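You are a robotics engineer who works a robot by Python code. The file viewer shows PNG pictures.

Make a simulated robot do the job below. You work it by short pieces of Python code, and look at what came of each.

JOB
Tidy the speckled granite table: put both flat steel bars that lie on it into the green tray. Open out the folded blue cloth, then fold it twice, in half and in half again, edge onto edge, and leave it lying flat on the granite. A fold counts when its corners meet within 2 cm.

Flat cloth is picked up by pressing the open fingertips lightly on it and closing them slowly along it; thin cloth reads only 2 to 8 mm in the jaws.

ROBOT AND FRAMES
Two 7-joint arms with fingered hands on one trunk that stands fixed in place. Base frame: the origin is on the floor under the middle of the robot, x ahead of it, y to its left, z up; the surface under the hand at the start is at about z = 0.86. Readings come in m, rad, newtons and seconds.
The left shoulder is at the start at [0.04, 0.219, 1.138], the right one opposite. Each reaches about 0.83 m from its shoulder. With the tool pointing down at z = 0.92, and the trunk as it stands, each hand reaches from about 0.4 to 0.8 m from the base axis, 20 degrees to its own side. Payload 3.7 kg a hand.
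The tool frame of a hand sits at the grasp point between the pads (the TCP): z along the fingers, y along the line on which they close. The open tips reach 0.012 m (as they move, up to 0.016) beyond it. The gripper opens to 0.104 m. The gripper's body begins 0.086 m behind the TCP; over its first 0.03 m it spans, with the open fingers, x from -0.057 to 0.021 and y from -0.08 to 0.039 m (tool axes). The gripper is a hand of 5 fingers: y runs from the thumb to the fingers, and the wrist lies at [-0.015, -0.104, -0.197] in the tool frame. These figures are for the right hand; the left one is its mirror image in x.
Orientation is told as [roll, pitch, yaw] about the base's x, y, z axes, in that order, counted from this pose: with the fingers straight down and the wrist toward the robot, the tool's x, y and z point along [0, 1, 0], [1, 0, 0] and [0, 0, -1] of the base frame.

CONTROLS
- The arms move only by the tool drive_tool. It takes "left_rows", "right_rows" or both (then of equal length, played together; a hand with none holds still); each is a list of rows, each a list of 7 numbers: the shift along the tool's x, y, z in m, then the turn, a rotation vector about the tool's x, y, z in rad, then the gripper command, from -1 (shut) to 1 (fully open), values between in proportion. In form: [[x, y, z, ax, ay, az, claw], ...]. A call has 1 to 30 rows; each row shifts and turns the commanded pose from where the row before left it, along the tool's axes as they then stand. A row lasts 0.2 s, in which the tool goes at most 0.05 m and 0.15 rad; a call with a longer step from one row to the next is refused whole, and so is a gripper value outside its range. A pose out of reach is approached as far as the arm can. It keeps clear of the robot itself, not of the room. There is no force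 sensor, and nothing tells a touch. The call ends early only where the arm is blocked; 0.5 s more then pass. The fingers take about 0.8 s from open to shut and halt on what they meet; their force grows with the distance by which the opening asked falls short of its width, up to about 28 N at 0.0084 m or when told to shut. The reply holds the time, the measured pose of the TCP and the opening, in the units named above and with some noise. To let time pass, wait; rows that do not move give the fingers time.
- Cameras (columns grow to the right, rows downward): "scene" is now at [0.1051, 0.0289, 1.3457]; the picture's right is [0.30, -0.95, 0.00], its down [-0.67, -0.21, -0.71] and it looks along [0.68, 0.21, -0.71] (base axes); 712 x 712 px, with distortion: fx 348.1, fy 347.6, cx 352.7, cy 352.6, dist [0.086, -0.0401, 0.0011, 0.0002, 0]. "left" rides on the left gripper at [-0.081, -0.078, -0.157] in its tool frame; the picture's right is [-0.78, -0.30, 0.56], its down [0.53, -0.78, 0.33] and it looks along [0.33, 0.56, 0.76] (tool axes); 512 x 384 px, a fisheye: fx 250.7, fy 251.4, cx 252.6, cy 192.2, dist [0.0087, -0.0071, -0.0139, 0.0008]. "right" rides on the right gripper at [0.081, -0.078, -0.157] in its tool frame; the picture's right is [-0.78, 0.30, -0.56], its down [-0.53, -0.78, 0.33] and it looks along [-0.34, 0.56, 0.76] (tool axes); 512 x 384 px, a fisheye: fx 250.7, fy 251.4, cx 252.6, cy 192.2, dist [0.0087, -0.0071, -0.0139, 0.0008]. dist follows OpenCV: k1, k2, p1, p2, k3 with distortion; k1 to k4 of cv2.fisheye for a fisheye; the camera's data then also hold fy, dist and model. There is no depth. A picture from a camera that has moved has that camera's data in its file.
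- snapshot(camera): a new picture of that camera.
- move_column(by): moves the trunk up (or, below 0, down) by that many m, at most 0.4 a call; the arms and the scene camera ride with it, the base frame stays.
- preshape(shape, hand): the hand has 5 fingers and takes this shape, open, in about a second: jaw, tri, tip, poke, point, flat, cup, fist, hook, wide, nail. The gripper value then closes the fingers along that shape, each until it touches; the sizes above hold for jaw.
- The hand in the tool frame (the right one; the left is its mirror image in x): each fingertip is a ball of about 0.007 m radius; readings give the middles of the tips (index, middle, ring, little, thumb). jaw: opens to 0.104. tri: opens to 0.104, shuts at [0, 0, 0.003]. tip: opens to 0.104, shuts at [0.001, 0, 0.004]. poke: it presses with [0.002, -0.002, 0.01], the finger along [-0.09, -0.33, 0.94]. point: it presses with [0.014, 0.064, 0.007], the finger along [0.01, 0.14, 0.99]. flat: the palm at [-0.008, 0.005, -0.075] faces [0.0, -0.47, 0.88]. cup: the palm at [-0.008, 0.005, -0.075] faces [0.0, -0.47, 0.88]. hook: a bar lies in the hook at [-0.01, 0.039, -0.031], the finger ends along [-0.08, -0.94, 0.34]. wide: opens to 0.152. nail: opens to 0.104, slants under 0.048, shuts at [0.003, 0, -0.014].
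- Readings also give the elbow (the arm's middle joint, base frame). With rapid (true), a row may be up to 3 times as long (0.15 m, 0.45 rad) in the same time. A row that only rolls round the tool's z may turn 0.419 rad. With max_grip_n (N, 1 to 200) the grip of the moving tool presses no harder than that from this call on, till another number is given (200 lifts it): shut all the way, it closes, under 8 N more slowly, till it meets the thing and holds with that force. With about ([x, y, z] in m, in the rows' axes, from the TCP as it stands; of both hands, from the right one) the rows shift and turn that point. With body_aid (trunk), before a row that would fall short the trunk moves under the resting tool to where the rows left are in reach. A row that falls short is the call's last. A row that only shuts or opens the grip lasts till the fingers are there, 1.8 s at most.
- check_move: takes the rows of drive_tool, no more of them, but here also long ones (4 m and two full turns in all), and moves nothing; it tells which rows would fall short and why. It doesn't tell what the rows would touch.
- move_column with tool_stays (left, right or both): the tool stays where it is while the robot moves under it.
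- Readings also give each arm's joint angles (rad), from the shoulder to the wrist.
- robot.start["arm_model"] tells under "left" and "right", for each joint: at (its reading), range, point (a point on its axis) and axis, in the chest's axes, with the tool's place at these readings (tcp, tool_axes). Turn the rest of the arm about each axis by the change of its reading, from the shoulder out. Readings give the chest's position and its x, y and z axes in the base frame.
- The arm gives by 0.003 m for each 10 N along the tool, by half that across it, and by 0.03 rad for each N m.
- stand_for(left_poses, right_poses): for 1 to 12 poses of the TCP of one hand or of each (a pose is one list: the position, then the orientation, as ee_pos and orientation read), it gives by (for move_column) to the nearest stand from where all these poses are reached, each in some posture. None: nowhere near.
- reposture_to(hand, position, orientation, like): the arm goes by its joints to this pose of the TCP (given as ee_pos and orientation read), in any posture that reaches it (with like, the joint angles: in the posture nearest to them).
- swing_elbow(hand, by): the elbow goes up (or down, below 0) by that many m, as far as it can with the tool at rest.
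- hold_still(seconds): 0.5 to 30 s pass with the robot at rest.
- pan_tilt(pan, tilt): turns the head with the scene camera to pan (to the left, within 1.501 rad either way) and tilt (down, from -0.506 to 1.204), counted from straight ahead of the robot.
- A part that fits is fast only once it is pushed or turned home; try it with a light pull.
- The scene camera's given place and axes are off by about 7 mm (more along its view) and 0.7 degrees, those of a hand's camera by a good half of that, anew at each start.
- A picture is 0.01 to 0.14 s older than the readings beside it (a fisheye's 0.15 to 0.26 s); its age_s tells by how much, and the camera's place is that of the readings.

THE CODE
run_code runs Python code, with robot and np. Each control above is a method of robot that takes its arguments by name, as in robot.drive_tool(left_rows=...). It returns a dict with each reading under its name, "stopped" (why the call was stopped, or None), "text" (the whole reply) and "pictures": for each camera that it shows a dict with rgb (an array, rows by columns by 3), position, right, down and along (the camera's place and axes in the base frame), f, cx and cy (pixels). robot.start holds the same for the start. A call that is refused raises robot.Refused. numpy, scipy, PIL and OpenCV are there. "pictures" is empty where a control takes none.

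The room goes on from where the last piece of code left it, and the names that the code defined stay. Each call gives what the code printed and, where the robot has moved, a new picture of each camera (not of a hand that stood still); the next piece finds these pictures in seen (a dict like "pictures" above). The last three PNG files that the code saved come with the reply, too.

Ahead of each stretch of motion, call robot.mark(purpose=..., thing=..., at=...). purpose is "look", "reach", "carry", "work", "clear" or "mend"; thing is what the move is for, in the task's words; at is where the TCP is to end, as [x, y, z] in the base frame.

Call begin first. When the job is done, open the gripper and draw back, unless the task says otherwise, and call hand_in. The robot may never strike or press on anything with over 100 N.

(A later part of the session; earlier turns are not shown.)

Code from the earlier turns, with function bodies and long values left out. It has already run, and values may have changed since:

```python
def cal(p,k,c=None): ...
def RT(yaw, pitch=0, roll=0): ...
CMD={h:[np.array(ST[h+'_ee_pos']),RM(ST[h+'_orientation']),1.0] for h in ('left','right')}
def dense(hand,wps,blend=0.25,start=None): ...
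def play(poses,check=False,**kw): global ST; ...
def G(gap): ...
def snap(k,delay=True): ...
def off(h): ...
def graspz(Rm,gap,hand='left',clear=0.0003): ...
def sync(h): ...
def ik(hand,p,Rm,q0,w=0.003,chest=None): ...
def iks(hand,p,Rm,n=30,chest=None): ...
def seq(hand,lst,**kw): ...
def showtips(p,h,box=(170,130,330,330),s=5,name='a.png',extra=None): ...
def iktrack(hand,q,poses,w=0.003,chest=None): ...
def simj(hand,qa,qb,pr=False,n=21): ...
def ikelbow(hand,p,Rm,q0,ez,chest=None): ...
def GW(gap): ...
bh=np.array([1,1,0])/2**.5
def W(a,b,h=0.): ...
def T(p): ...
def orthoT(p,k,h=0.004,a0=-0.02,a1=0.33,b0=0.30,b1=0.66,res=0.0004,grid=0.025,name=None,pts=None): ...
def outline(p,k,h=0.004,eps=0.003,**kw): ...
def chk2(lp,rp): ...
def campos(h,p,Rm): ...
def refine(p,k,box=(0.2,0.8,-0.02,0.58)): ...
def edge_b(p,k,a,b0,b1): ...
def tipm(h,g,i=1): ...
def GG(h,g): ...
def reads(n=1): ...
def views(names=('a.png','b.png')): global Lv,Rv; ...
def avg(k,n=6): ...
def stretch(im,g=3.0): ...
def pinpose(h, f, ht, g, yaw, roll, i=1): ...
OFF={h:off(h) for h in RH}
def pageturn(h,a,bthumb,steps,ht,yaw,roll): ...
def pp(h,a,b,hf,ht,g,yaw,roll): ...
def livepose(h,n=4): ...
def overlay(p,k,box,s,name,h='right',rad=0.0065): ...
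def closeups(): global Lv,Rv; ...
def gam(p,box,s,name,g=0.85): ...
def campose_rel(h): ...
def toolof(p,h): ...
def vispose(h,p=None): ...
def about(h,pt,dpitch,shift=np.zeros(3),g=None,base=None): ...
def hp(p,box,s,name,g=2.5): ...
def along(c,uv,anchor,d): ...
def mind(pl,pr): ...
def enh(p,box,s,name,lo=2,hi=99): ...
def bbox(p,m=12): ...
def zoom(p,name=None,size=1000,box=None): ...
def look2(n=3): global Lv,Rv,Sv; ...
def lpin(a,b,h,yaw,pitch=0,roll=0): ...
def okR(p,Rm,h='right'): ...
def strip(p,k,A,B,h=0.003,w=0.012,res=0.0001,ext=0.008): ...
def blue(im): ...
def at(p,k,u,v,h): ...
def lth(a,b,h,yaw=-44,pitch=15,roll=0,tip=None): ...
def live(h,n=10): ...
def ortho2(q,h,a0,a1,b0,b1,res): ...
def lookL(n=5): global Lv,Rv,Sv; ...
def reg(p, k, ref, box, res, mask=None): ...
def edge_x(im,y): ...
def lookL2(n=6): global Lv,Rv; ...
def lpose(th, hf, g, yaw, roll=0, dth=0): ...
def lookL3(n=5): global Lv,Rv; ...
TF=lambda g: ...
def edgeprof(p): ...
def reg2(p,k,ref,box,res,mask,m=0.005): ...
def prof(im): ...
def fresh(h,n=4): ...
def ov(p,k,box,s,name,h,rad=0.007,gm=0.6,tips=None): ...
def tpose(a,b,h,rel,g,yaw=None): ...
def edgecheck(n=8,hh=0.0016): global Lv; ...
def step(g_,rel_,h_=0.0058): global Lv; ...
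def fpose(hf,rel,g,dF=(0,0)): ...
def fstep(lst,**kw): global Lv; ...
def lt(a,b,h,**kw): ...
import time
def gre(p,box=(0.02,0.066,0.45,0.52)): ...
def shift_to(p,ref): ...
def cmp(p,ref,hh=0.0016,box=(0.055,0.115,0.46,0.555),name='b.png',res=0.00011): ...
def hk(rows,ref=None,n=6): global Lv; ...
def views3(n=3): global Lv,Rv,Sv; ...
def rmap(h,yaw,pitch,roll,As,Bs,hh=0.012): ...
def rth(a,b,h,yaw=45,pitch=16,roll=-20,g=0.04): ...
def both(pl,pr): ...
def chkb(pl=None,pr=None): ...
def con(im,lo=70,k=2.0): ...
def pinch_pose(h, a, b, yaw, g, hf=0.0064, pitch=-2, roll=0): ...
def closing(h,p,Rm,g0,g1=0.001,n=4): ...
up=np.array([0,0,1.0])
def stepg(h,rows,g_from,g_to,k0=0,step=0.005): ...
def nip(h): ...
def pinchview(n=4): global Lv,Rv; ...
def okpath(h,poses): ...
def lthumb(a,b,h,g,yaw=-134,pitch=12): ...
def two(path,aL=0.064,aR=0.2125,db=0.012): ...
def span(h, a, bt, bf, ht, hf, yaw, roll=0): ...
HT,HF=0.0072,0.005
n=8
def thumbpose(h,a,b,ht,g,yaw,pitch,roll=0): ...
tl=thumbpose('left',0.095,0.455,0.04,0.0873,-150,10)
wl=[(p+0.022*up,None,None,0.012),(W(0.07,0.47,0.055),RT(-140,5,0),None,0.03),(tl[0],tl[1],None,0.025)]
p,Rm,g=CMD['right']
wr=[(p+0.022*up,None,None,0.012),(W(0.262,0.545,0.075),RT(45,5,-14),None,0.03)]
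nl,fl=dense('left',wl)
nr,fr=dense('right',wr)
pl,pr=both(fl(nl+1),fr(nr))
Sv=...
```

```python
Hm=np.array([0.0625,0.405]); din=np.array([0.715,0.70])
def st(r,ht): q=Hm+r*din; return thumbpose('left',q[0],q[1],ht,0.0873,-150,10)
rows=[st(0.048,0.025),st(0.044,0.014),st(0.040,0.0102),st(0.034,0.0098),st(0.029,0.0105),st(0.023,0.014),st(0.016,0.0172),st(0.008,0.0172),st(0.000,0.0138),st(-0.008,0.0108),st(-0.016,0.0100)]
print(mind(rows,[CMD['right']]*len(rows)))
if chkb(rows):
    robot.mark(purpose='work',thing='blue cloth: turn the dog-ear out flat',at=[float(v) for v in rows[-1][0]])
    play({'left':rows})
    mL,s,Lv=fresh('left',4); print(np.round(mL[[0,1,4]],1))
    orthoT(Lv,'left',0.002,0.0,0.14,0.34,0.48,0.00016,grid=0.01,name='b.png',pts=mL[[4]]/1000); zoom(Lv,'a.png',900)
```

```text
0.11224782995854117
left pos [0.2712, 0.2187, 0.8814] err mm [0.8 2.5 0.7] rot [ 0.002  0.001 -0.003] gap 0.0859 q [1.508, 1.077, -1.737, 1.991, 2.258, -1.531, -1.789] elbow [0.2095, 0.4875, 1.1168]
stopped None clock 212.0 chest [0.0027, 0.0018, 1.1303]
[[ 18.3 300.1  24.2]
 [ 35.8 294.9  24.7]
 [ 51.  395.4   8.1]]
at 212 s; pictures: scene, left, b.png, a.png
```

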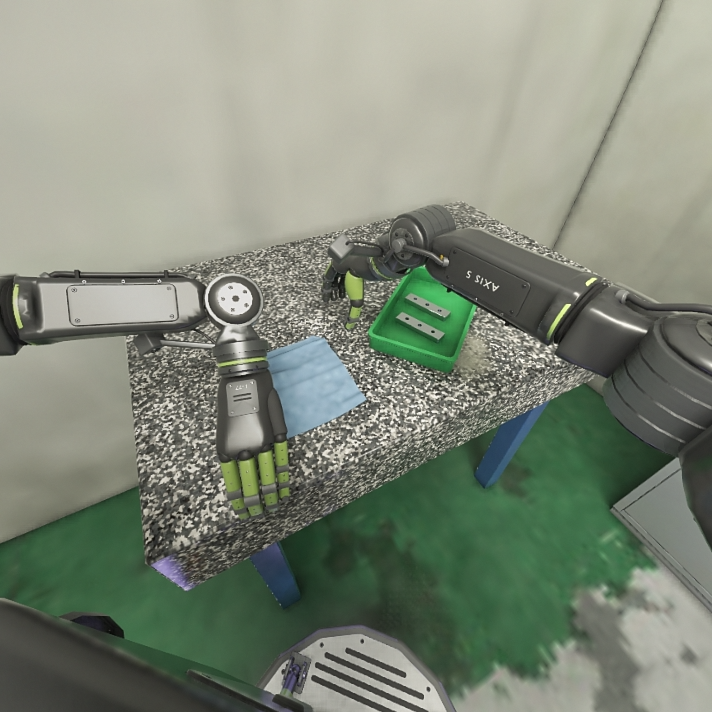

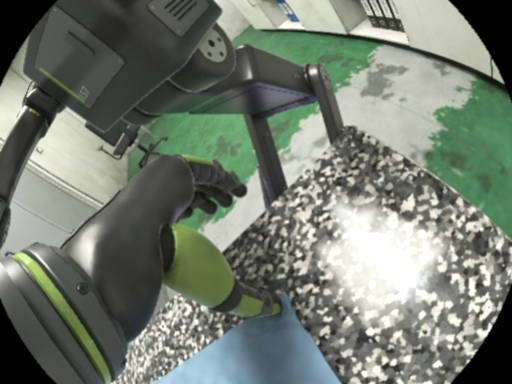

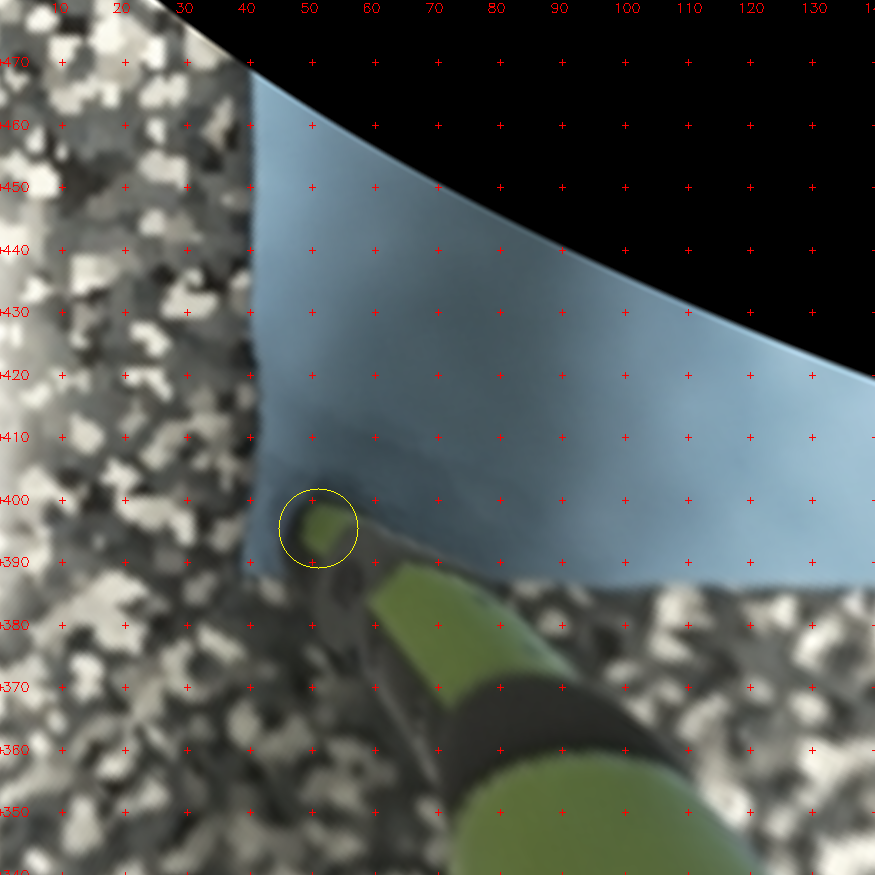

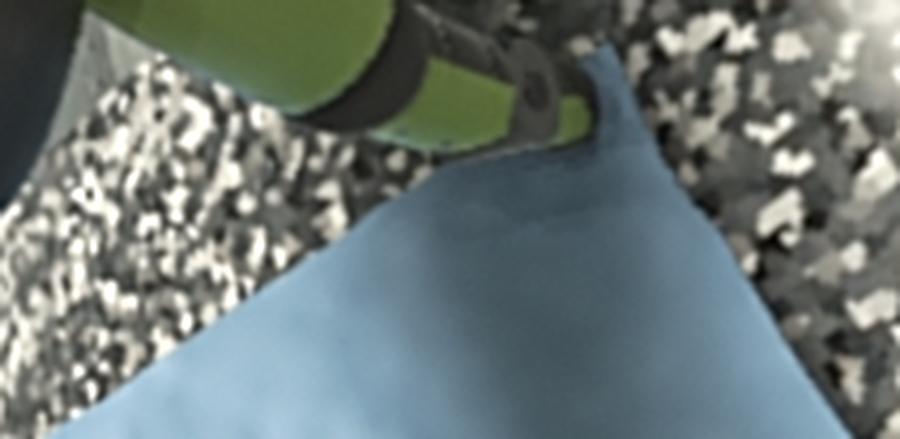

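```python
p,Rm,g=CMD['left']
wl=[(p+0.02*up,None,None,0.012),(W(0.045,0.385,0.062),RT(-142,0,0),GW(0.04),0.02)]
nl,fl=dense('left',wl); pl=fl(nl+1); pl=[(p_,R_,GW(g_)) for (p_,R_,_),g_ in zip(pl,[0.0873,0.0873,0.075,0.06,0.048]+[0.04]*9)]
if chkb(pl):
    robot.mark(purpose='clear',thing='blue cloth: opened out',at=[float(v) for v in pl[-1][0]])
    play({'left':pl}); robot.hold_still(seconds=0.8)
    Lv,Rv,Sv=avg('left',6),avg('right',6),avg('scene',5)
    orthoT(Rv,'right',0.002,0.02,0.28,0.37,0.60,0.00025,grid=0.02,name='a.png'); orthoT(Lv,'left',0.002,0.0,0.26,0.35,0.50,0.00022,grid=0.02,name='b.png'); orthoT(Sv,'scene',0.002,0.0,0.30,0.35,0.61,0.0003,grid=0.02,name='c.png')
    print([np.round(T(cal(p,k)['position']),3) for p,k in ((Lv,'left'),(Rv,'right'),(Sv,'scene'))])
```

```text
left pos [0.3058, 0.2409, 0.9229] err mm [1.7 0.5 0.9] rot [ 0.002 -0.004  0.001] gap 0.0402 q [1.623, 1.148, -1.663, 2.009, 2.21, -1.559, -1.639] elbow [0.1882, 0.501, 1.1388]
stopped None clock 213.6 chest [0.0029, 0.0017, 1.1303]
[array([-0.033,  0.473,  0.222]), array([0.223, 0.457, 0.24 ]), array([0.058, 0.098, 0.466])]
at 214 s; pictures: scene, left, a.png, b.png, c.png
```

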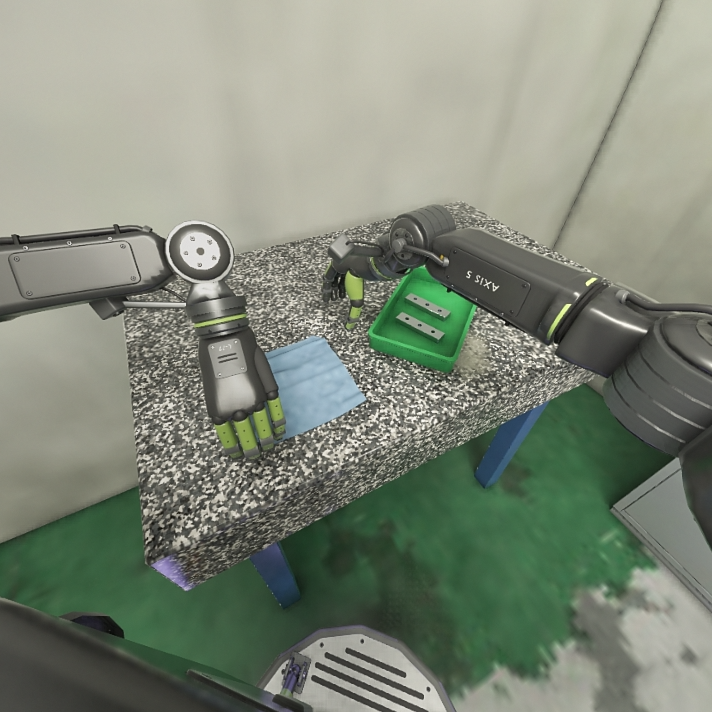

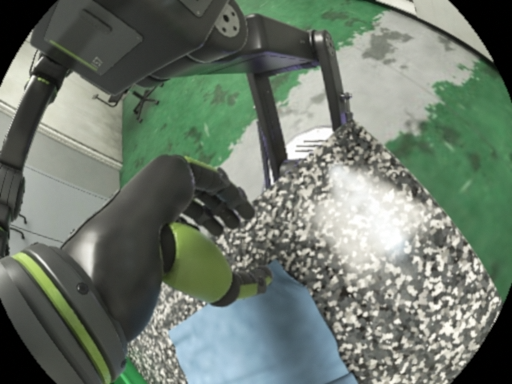

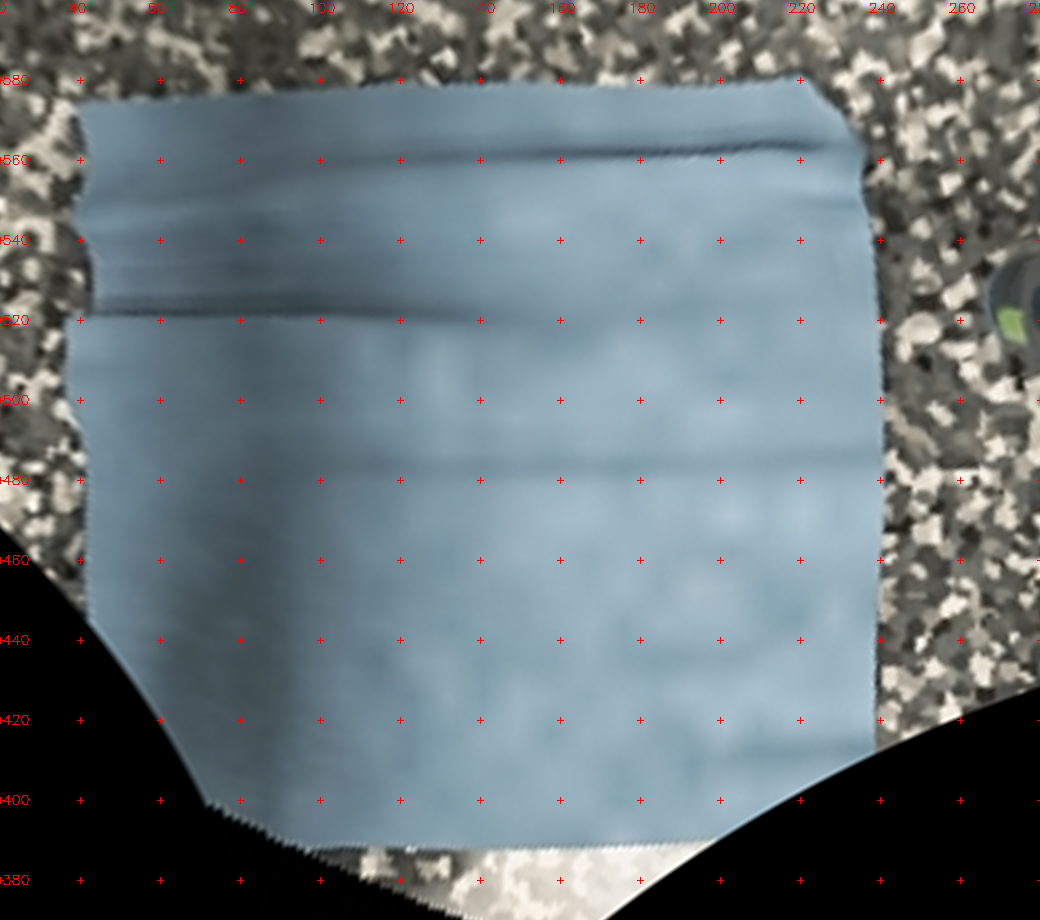

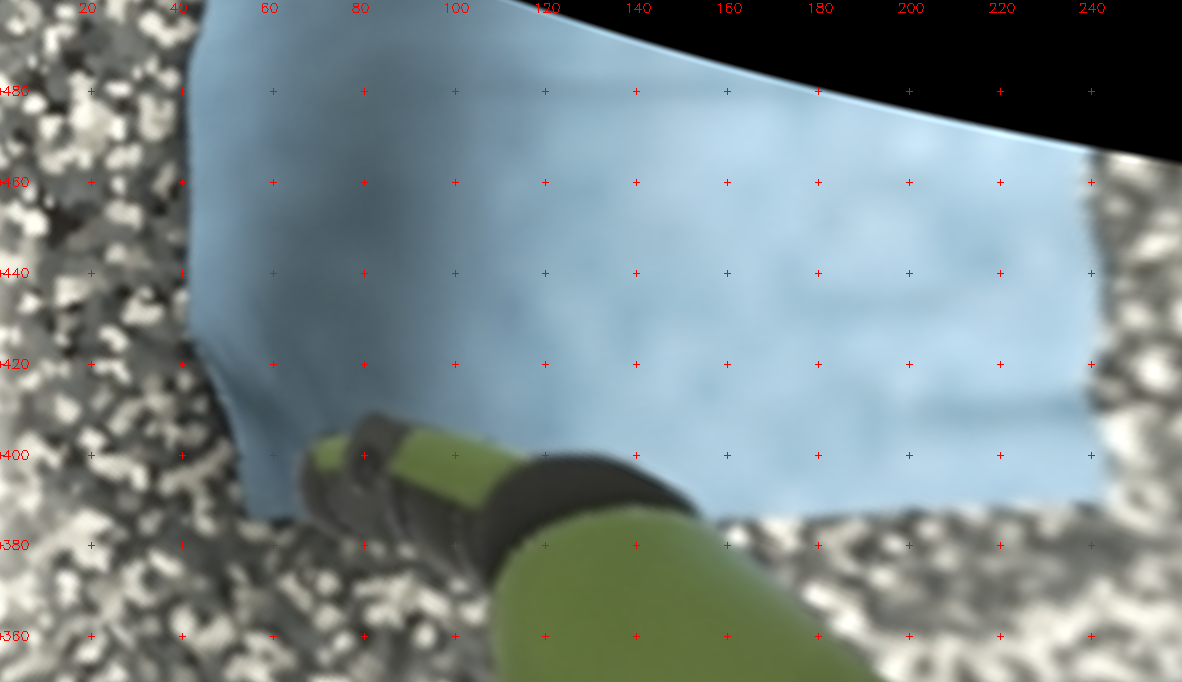

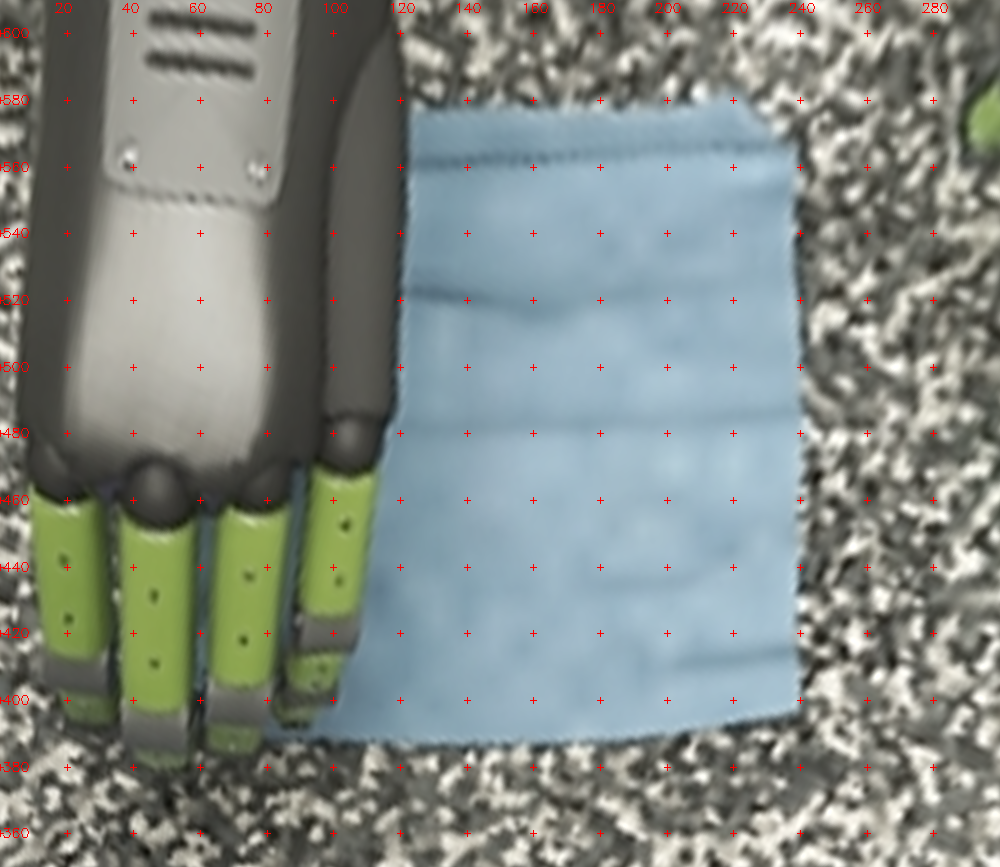

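```python
def tips_pose(h,a,b,hc,yaw,pitch=-1.5,roll=0):
    # pose whose closed tips meet at (a,b) with their centres at height hc
    Rm=RT(yaw,pitch,roll); return W(a,b,hc)-Rm@np.array([0,0,0.0035])-OFF[h],Rm
pL,RL=tips_pose('left',0.0585,0.4015,0.0122,-155)
wl=[(pL+0.02*up-0.004*bh,RL,None,0.018),(pL-0.002*bh,RL,None,0.008)]
nl,fl=dense('left',wl); pl=fl(nl)
pl+=[(pL-0.001*bh,RL,GW(0.03)),(pL,RL,GW(0.02)),(pL,RL,GW(0.01)),(pL,RL,GW(0.0005)),(pL,RL,GW(0.0005))]
wr=[(W(0.245,0.46,0.085),RT(45,4,-10),None,0.025),(W(0.235,0.395,0.055),RT(45,3,-8),None,0.02)]
nr,fr=dense('right',wr); pr=stepg('right',fr(len(pl)),0.0653,0.035,k0=1,step=0.007)
print(len(pl),nr,mind(pl,pr))
if chkb(pl,pr):
    robot.mark(purpose='reach',thing='blue cloth: near corners, for the first fold',at=[float(v) for v in pL])
    play({'left':pl,'right':pr},max_grip_n=8)
    pinchview(4)
    orthoT(Rv,'right',0.002,0.02,0.28,0.35,0.60,0.00025,grid=0.02,name='b.png'); Sv=avg('scene',3); zoom(Sv,'c.png',1000,(215,320,385,490))
```

```text
11 9 0.12542106248948434
left pos [0.3239, 0.2428, 0.8754] err mm [-0.4  1.5  0.5] rot [-0.002  0.002 -0.002] gap 0.0 q [1.545, 1.031, -1.721, 1.909, 2.098, -1.585, -1.868] elbow [0.2186, 0.4798, 1.125]
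right pos [0.4451, 0.1124, 0.9184] err mm [-0.4 -0.7  3.4] rot [ 0.006 -0.    -0.004] gap 0.0344 q [1.585, 0.286, -1.674, 1.784, -2.033, 0.881, -2.197] elbow [0.3491, -0.2869, 1.137]
stopped None clock 217.1 chest [0.0024, 0.0008, 1.1322]
clearance L [1.8 3. ] R [37.4 39.1] tips h [10.1  9.9 10.9] [56.6 53.7 52.8]
at 218 s; pictures: scene, right, left, a.png, b.png, c.png
```

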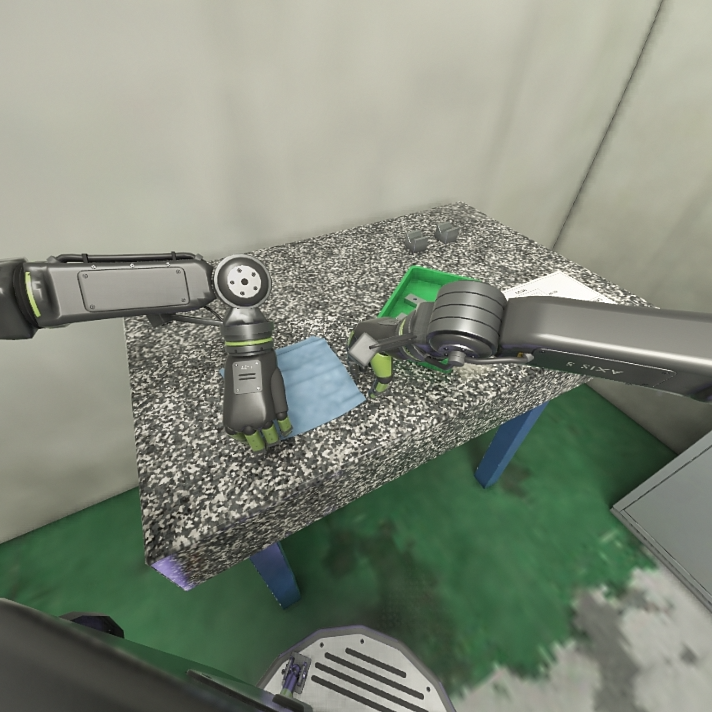

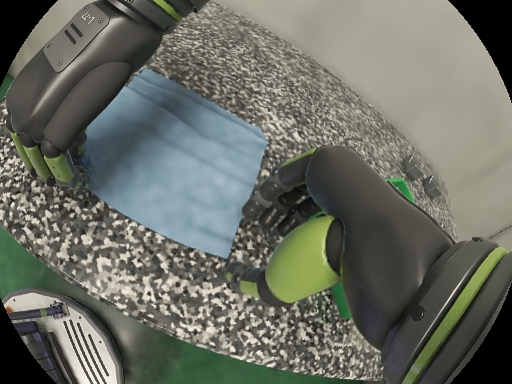

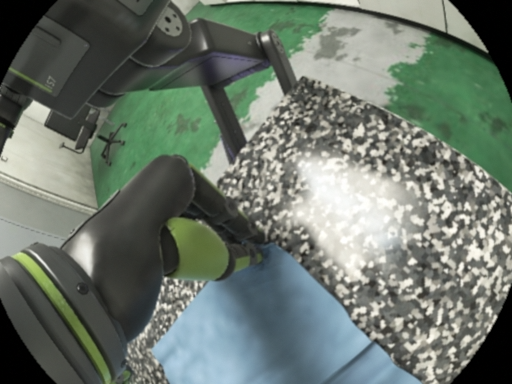

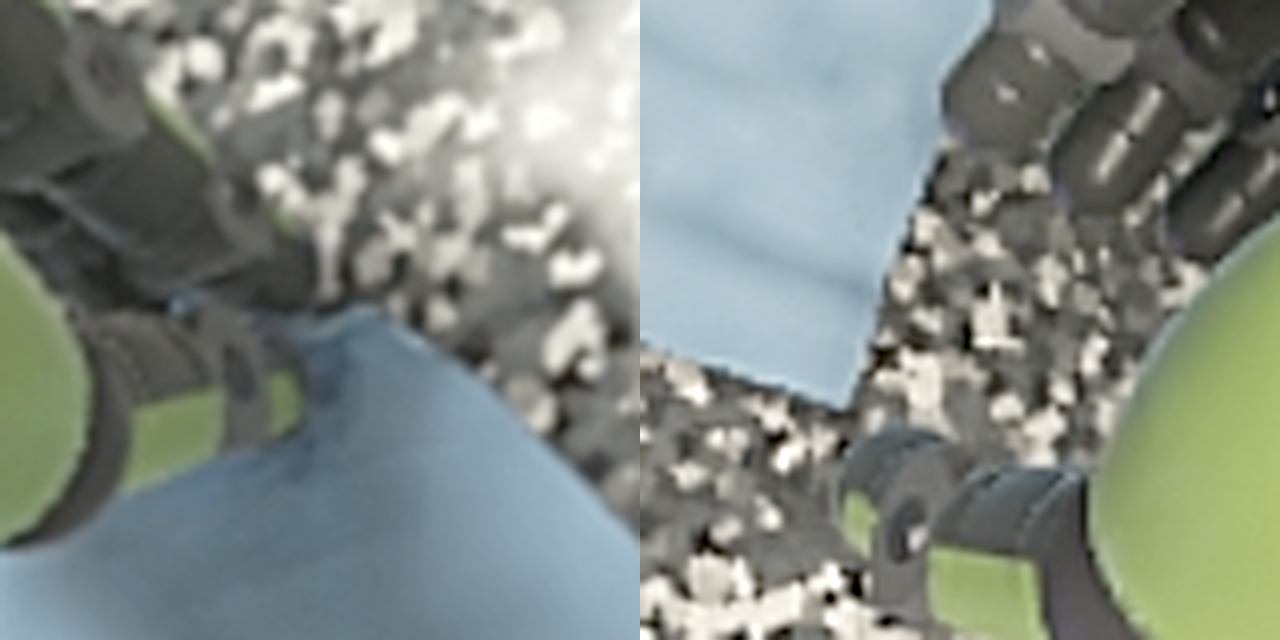

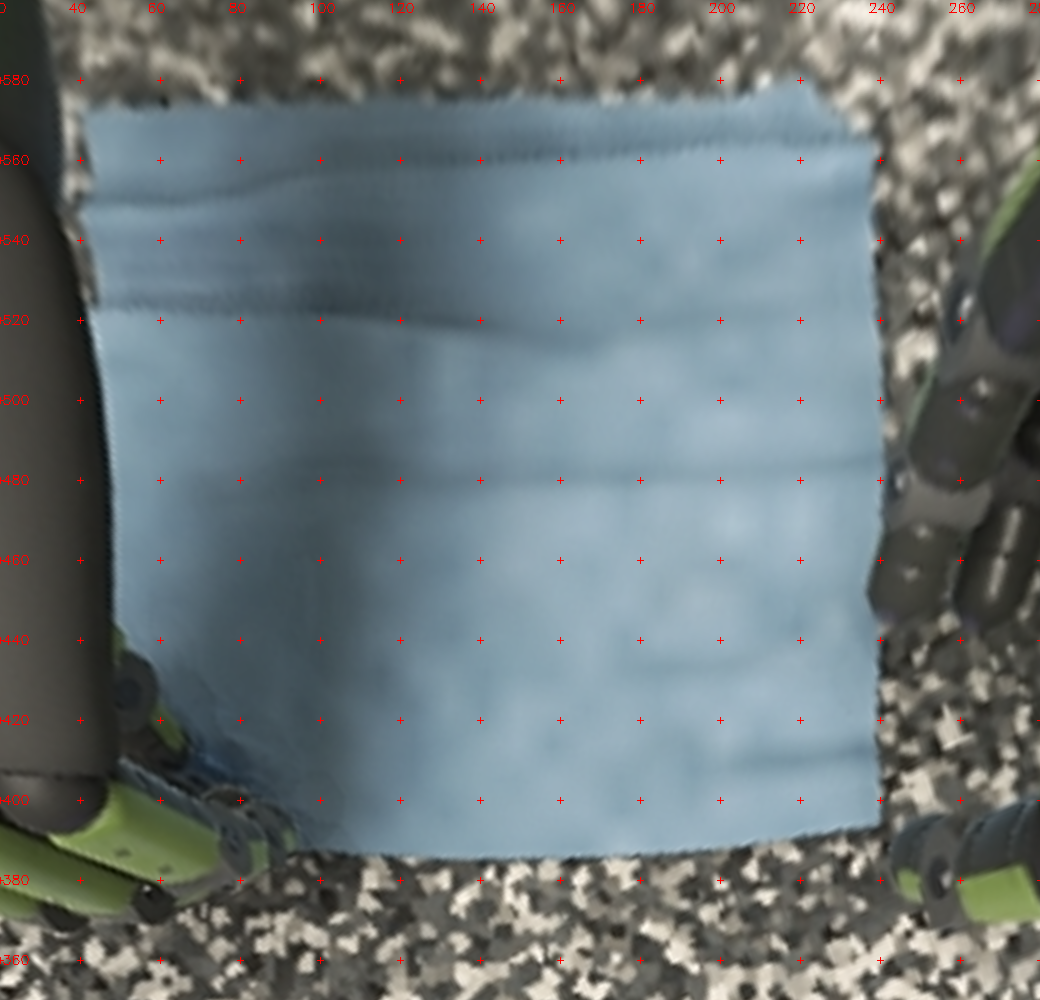

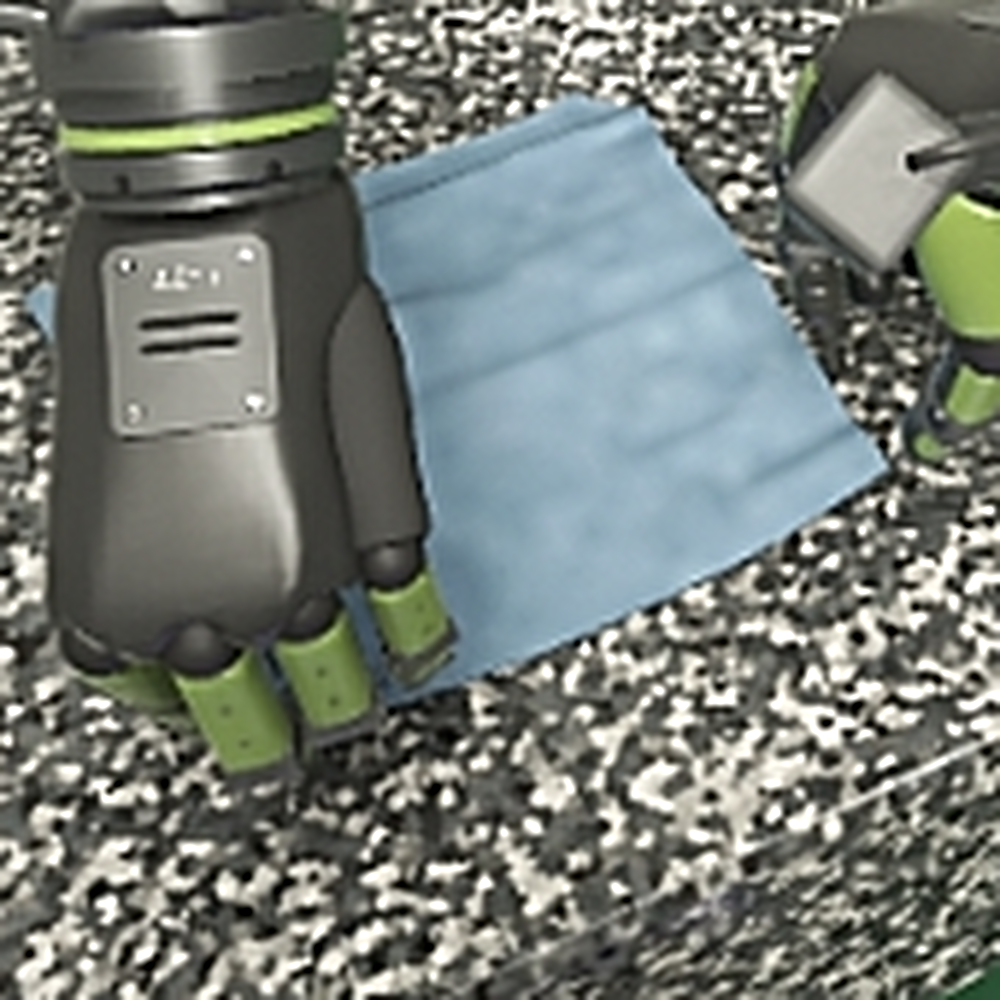

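```python
wl=[(tips_pose('left',0.0575,0.405,0.032,-150)[0],RT(-150,-1,0),None,0.012),(tips_pose('left',0.056,0.424,0.060,-140)[0],RT(-140,0,0),None,0.015)]
nl,fl=dense('left',wl); pl=fl(nl)
if chkb(pl):
    robot.mark(purpose='work',thing='blue cloth: first fold',at=[float(v) for v in pl[-1][0]])
    play({'left':pl})
    pinchview(4)
    orthoT(Rv,'right',0.002,0.02,0.28,0.35,0.60,0.00025,grid=0.02,name='b.png'); orthoT(Lv,'left',0.002,0.02,0.28,0.35,0.55,0.00025,grid=0.02,name='c.png')
    Sv=avg('scene',3)
    print([np.round(T(cal(p,k)['position']),3) for p,k in ((Lv,'left'),(Rv,'right'),(Sv,'scene'))])
```

```text
left pos [0.3378, 0.2606, 0.9242] err mm [-0.6  1.6  1.5] rot [ 0.003 -0.    -0.003] gap 0.0 q [1.611, 1.121, -1.653, 1.861, 2.21, -1.614, -1.707] elbow [0.1952, 0.4976, 1.1368]
stopped None clock 219.1 chest [0.0023, 0.0011, 1.1322]
clearance L [-0.3  0.3] R [37.4 39.1] tips h [59.7 58.6 59.4] [56.6 53.6 52.8]
[array([-0.025,  0.506,  0.224]), array([0.179, 0.311, 0.217]), array([0.058, 0.097, 0.467])]
at 219 s; pictures: scene, left, a.png, b.png, c.png
```

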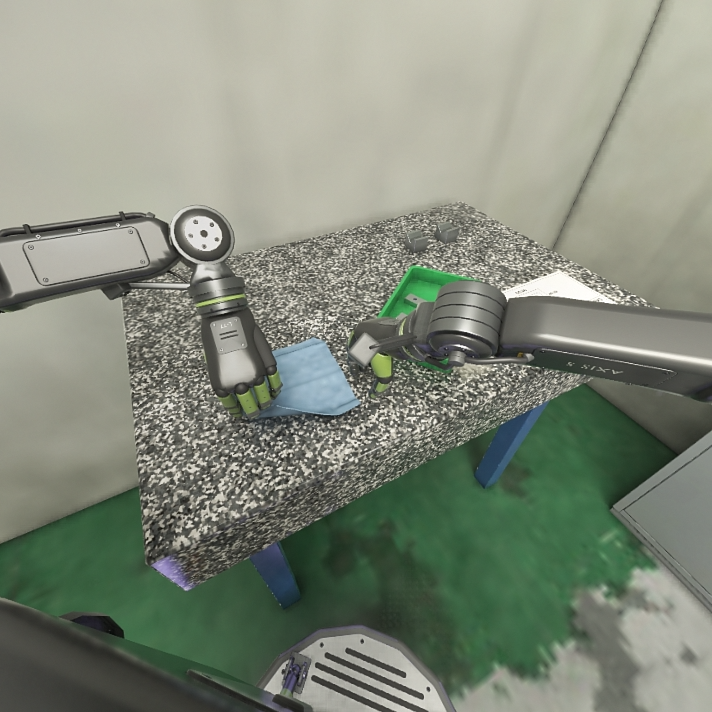

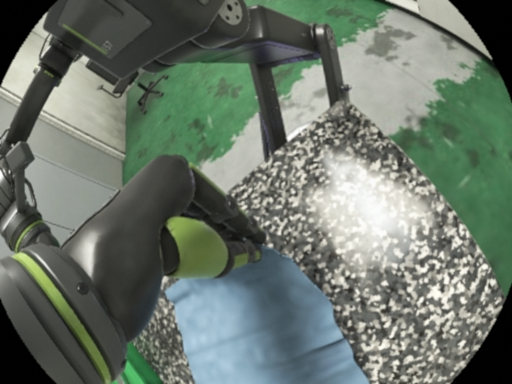

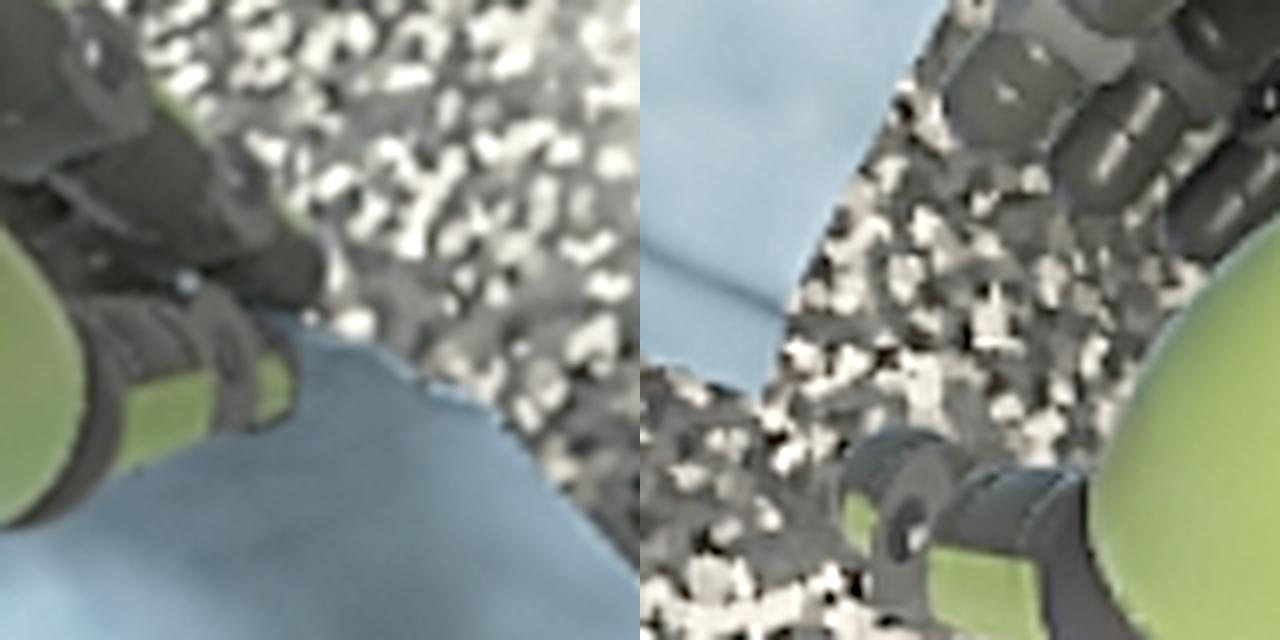

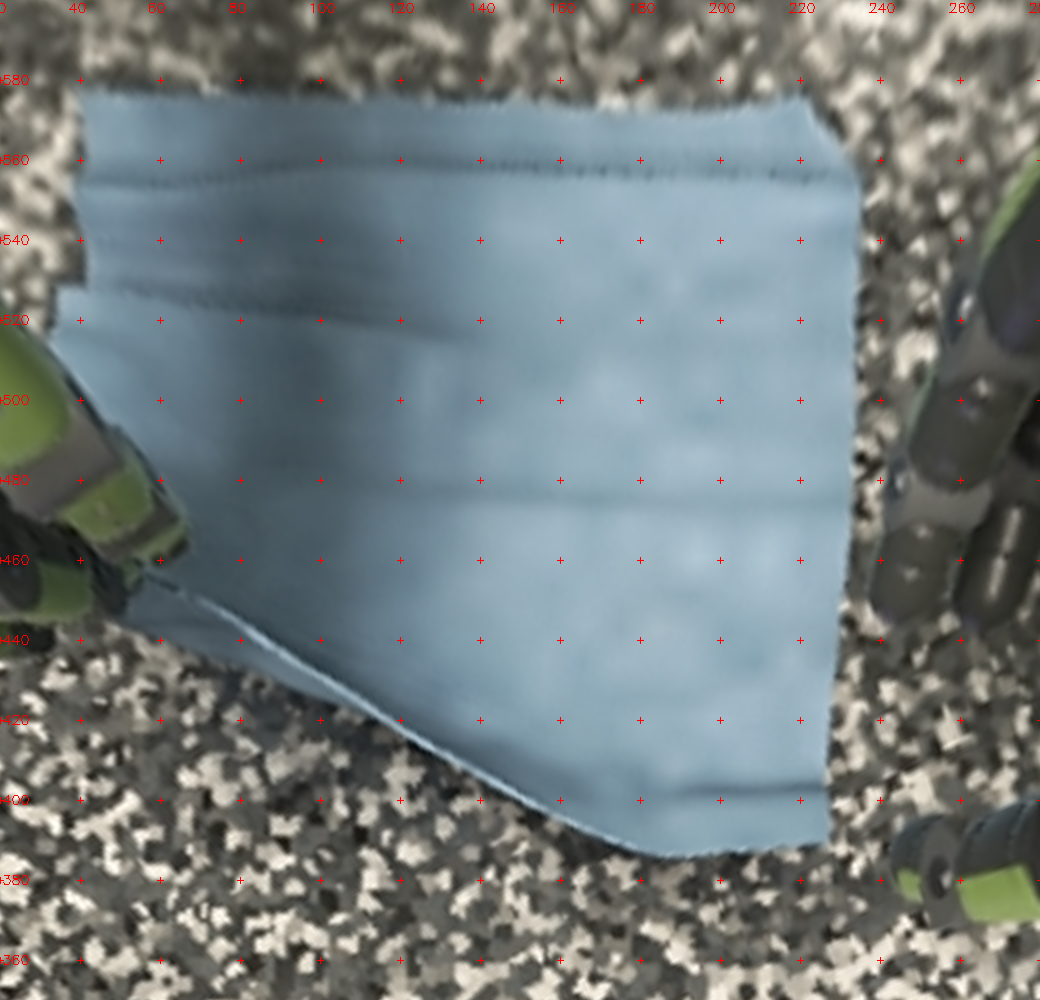

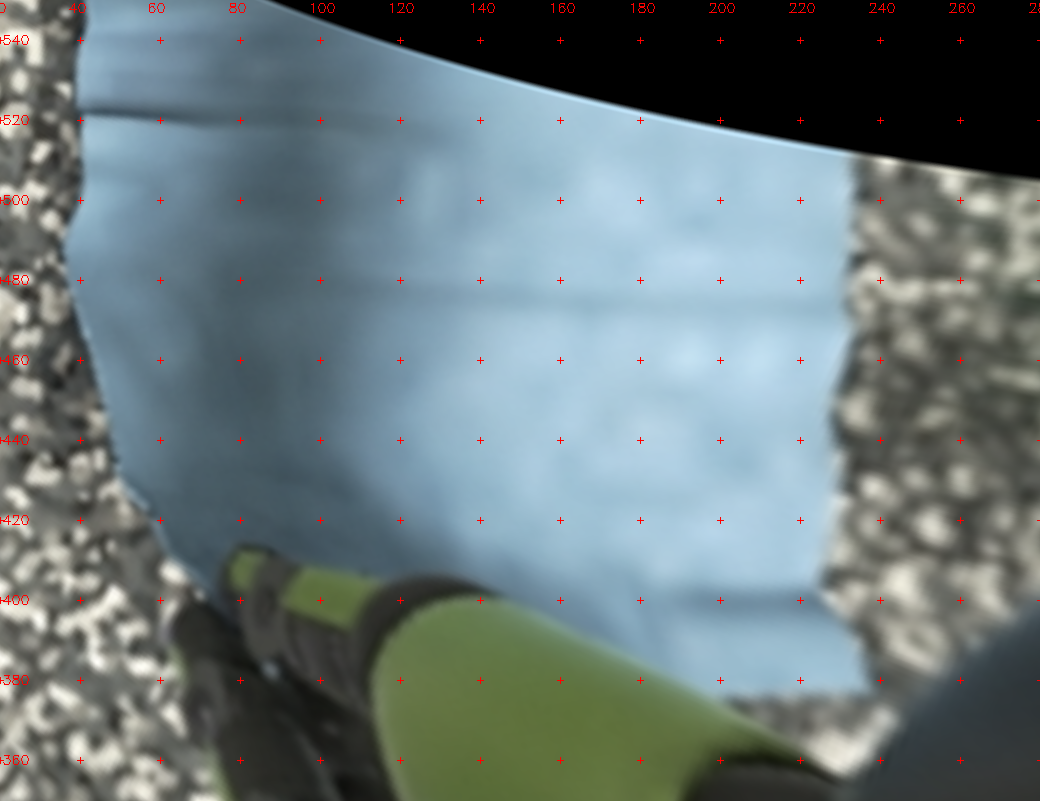

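```python
pR,RR=tips_pose('right',0.2135,0.399,0.0108,45,pitch=-1,roll=-5)
wr=[(pR-0.007*bh+0.018*up,RR,None,0.018),(pR-0.007*bh,RR,None,0.008)]
nr,fr=dense('right',wr); pr=fr(nr)
pr+=[(pR-0.003*bh,RR,G(0.035)),(pR-0.001*bh,RR,G(0.025)),(pR+0.0005*up,RR,G(0.016)),(pR+0.001*up,RR,G(0.008)),(pR+0.001*up,RR,G(0.001)),(pR+0.001*up,RR,G(0.001))]
print(len(pr),mind([CMD['left']]*len(pr),pr))
if chkb(None,pr):
    robot.mark(purpose='reach',thing='blue cloth: near right corner, for the first fold',at=[float(v) for v in pR])
    play({'right':pr},max_grip_n=8)
    pinchview(4)
    orthoT(Rv,'right',0.002,0.02,0.28,0.35,0.60,0.00025,grid=0.02,name='b.png'); orthoT(Lv,'left',0.002,0.02,0.28,0.35,0.55,0.00025,grid=0.02,name='c.png')
```

```text
12 0.10564621346431714
right pos [0.433, 0.1302, 0.8755] err mm [-0.2 -0.3  2.2] rot [ 0.004 -0.002 -0.002] gap 0.0 q [1.545, 0.173, -1.733, 1.716, -2.087, 0.927, -2.155] elbow [0.3555, -0.2563, 1.1181]
stopped None clock 222.8 chest [0.0023, 0.0013, 1.1322]
clearance L [-0.3  0.3] R [0.  0.1] tips h [59.3 58.2 58.9] [10.8 10.1 10.4]
at 223 s; pictures: scene, right, a.png, b.png, c.png
```

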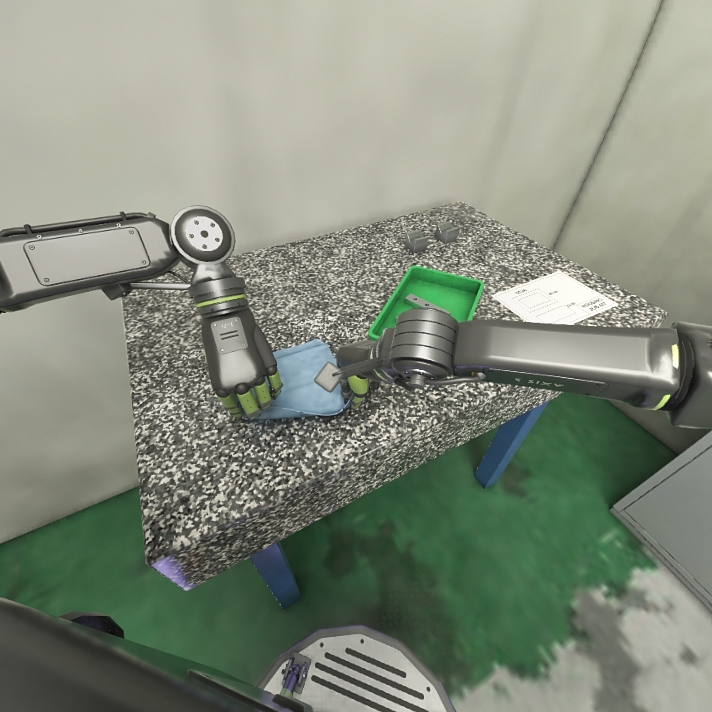

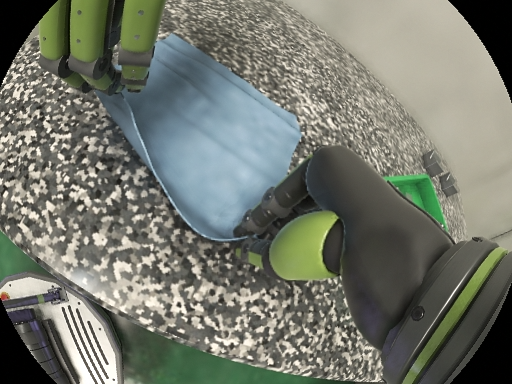

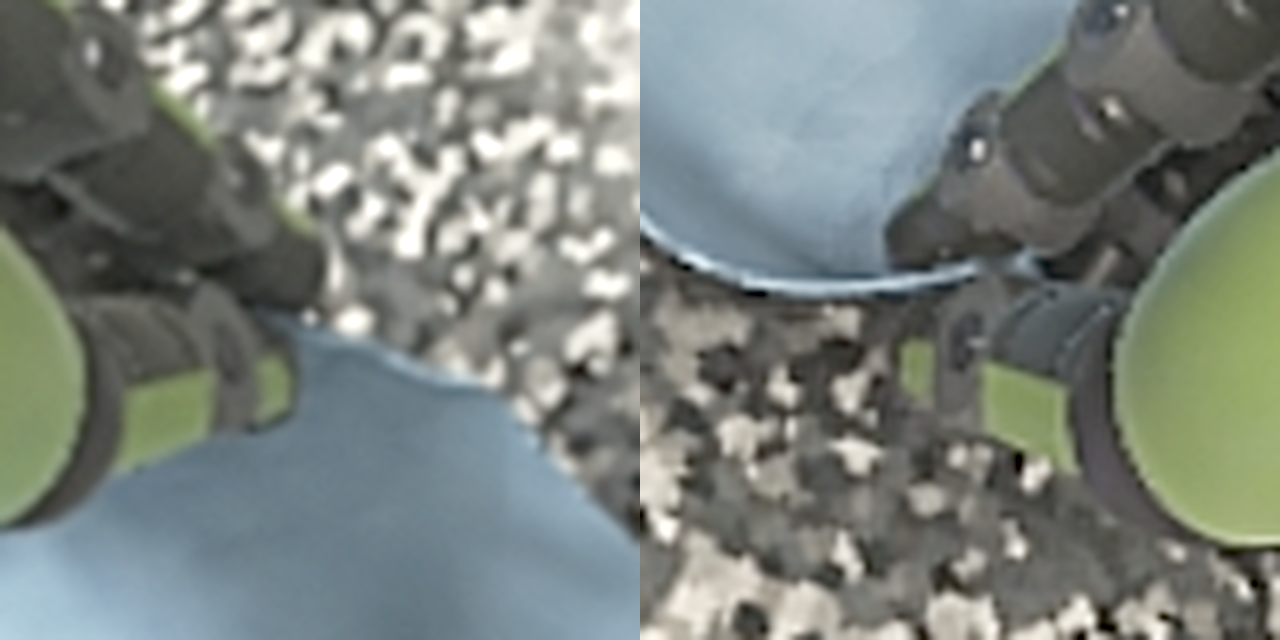

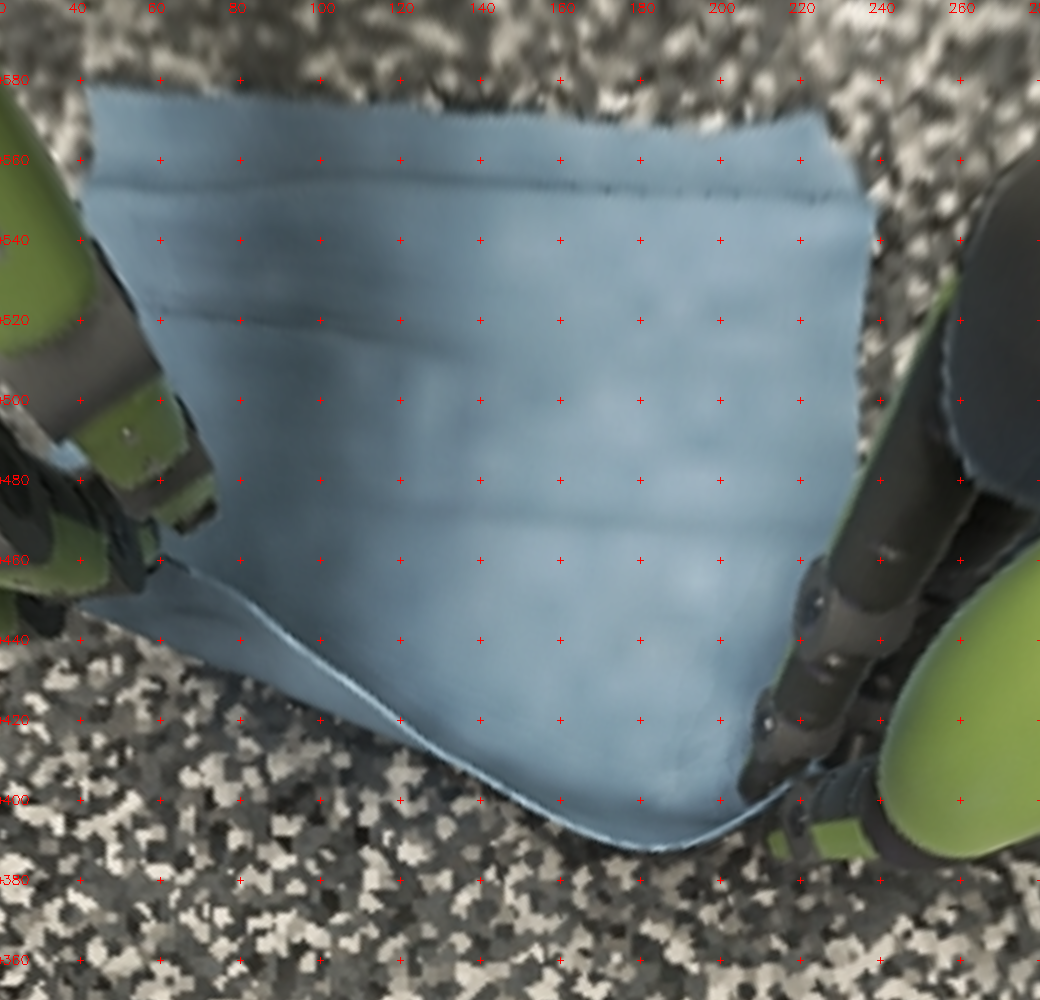

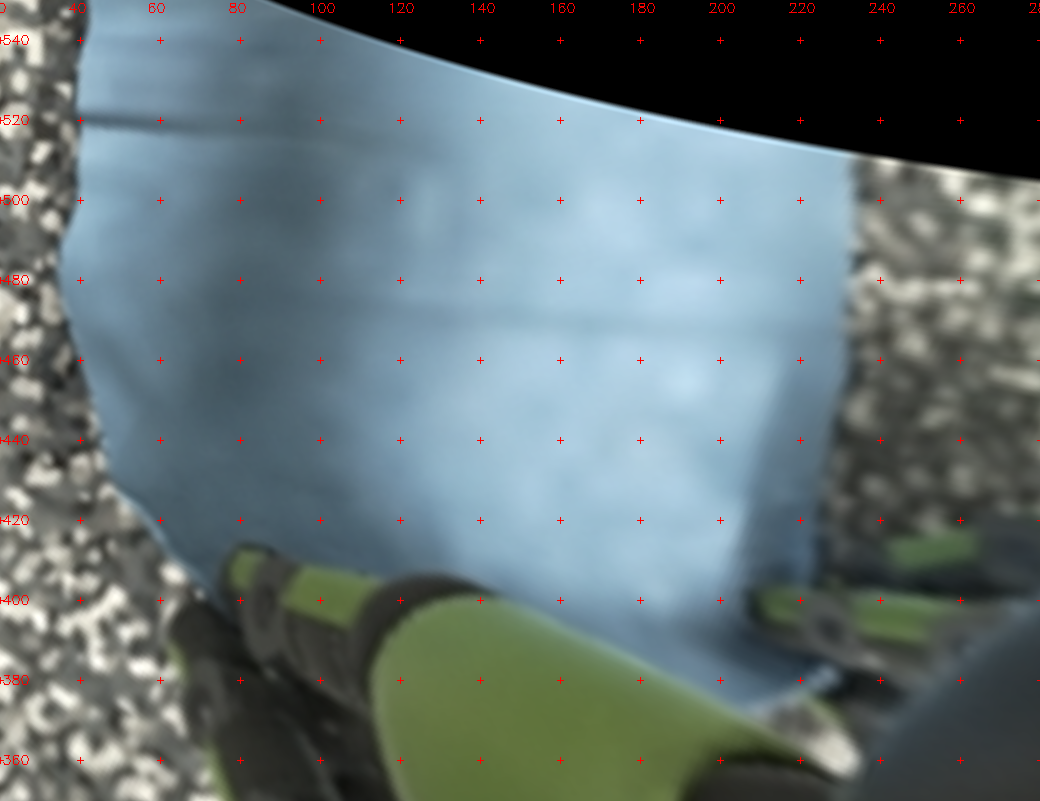

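```python
import inspect,time
print({h:(T(CMD[h][0]),CMD[h][2]) for h in CMD})
```

```text
{'left': (array([0.0562, 0.4224, 0.0627]), -0.993421052631579), 'right': (array([0.214 , 0.3985, 0.0133]), -0.9807692307692307)}
at 223 s; pictures: none, as the robot has not moved
```

```python
views3(4)
print(nip('left'),nip('right'))
```

```text
[-0.3  0.3] [0.  0.1]
at 223 s; pictures: a.png, b.png, c.png
```

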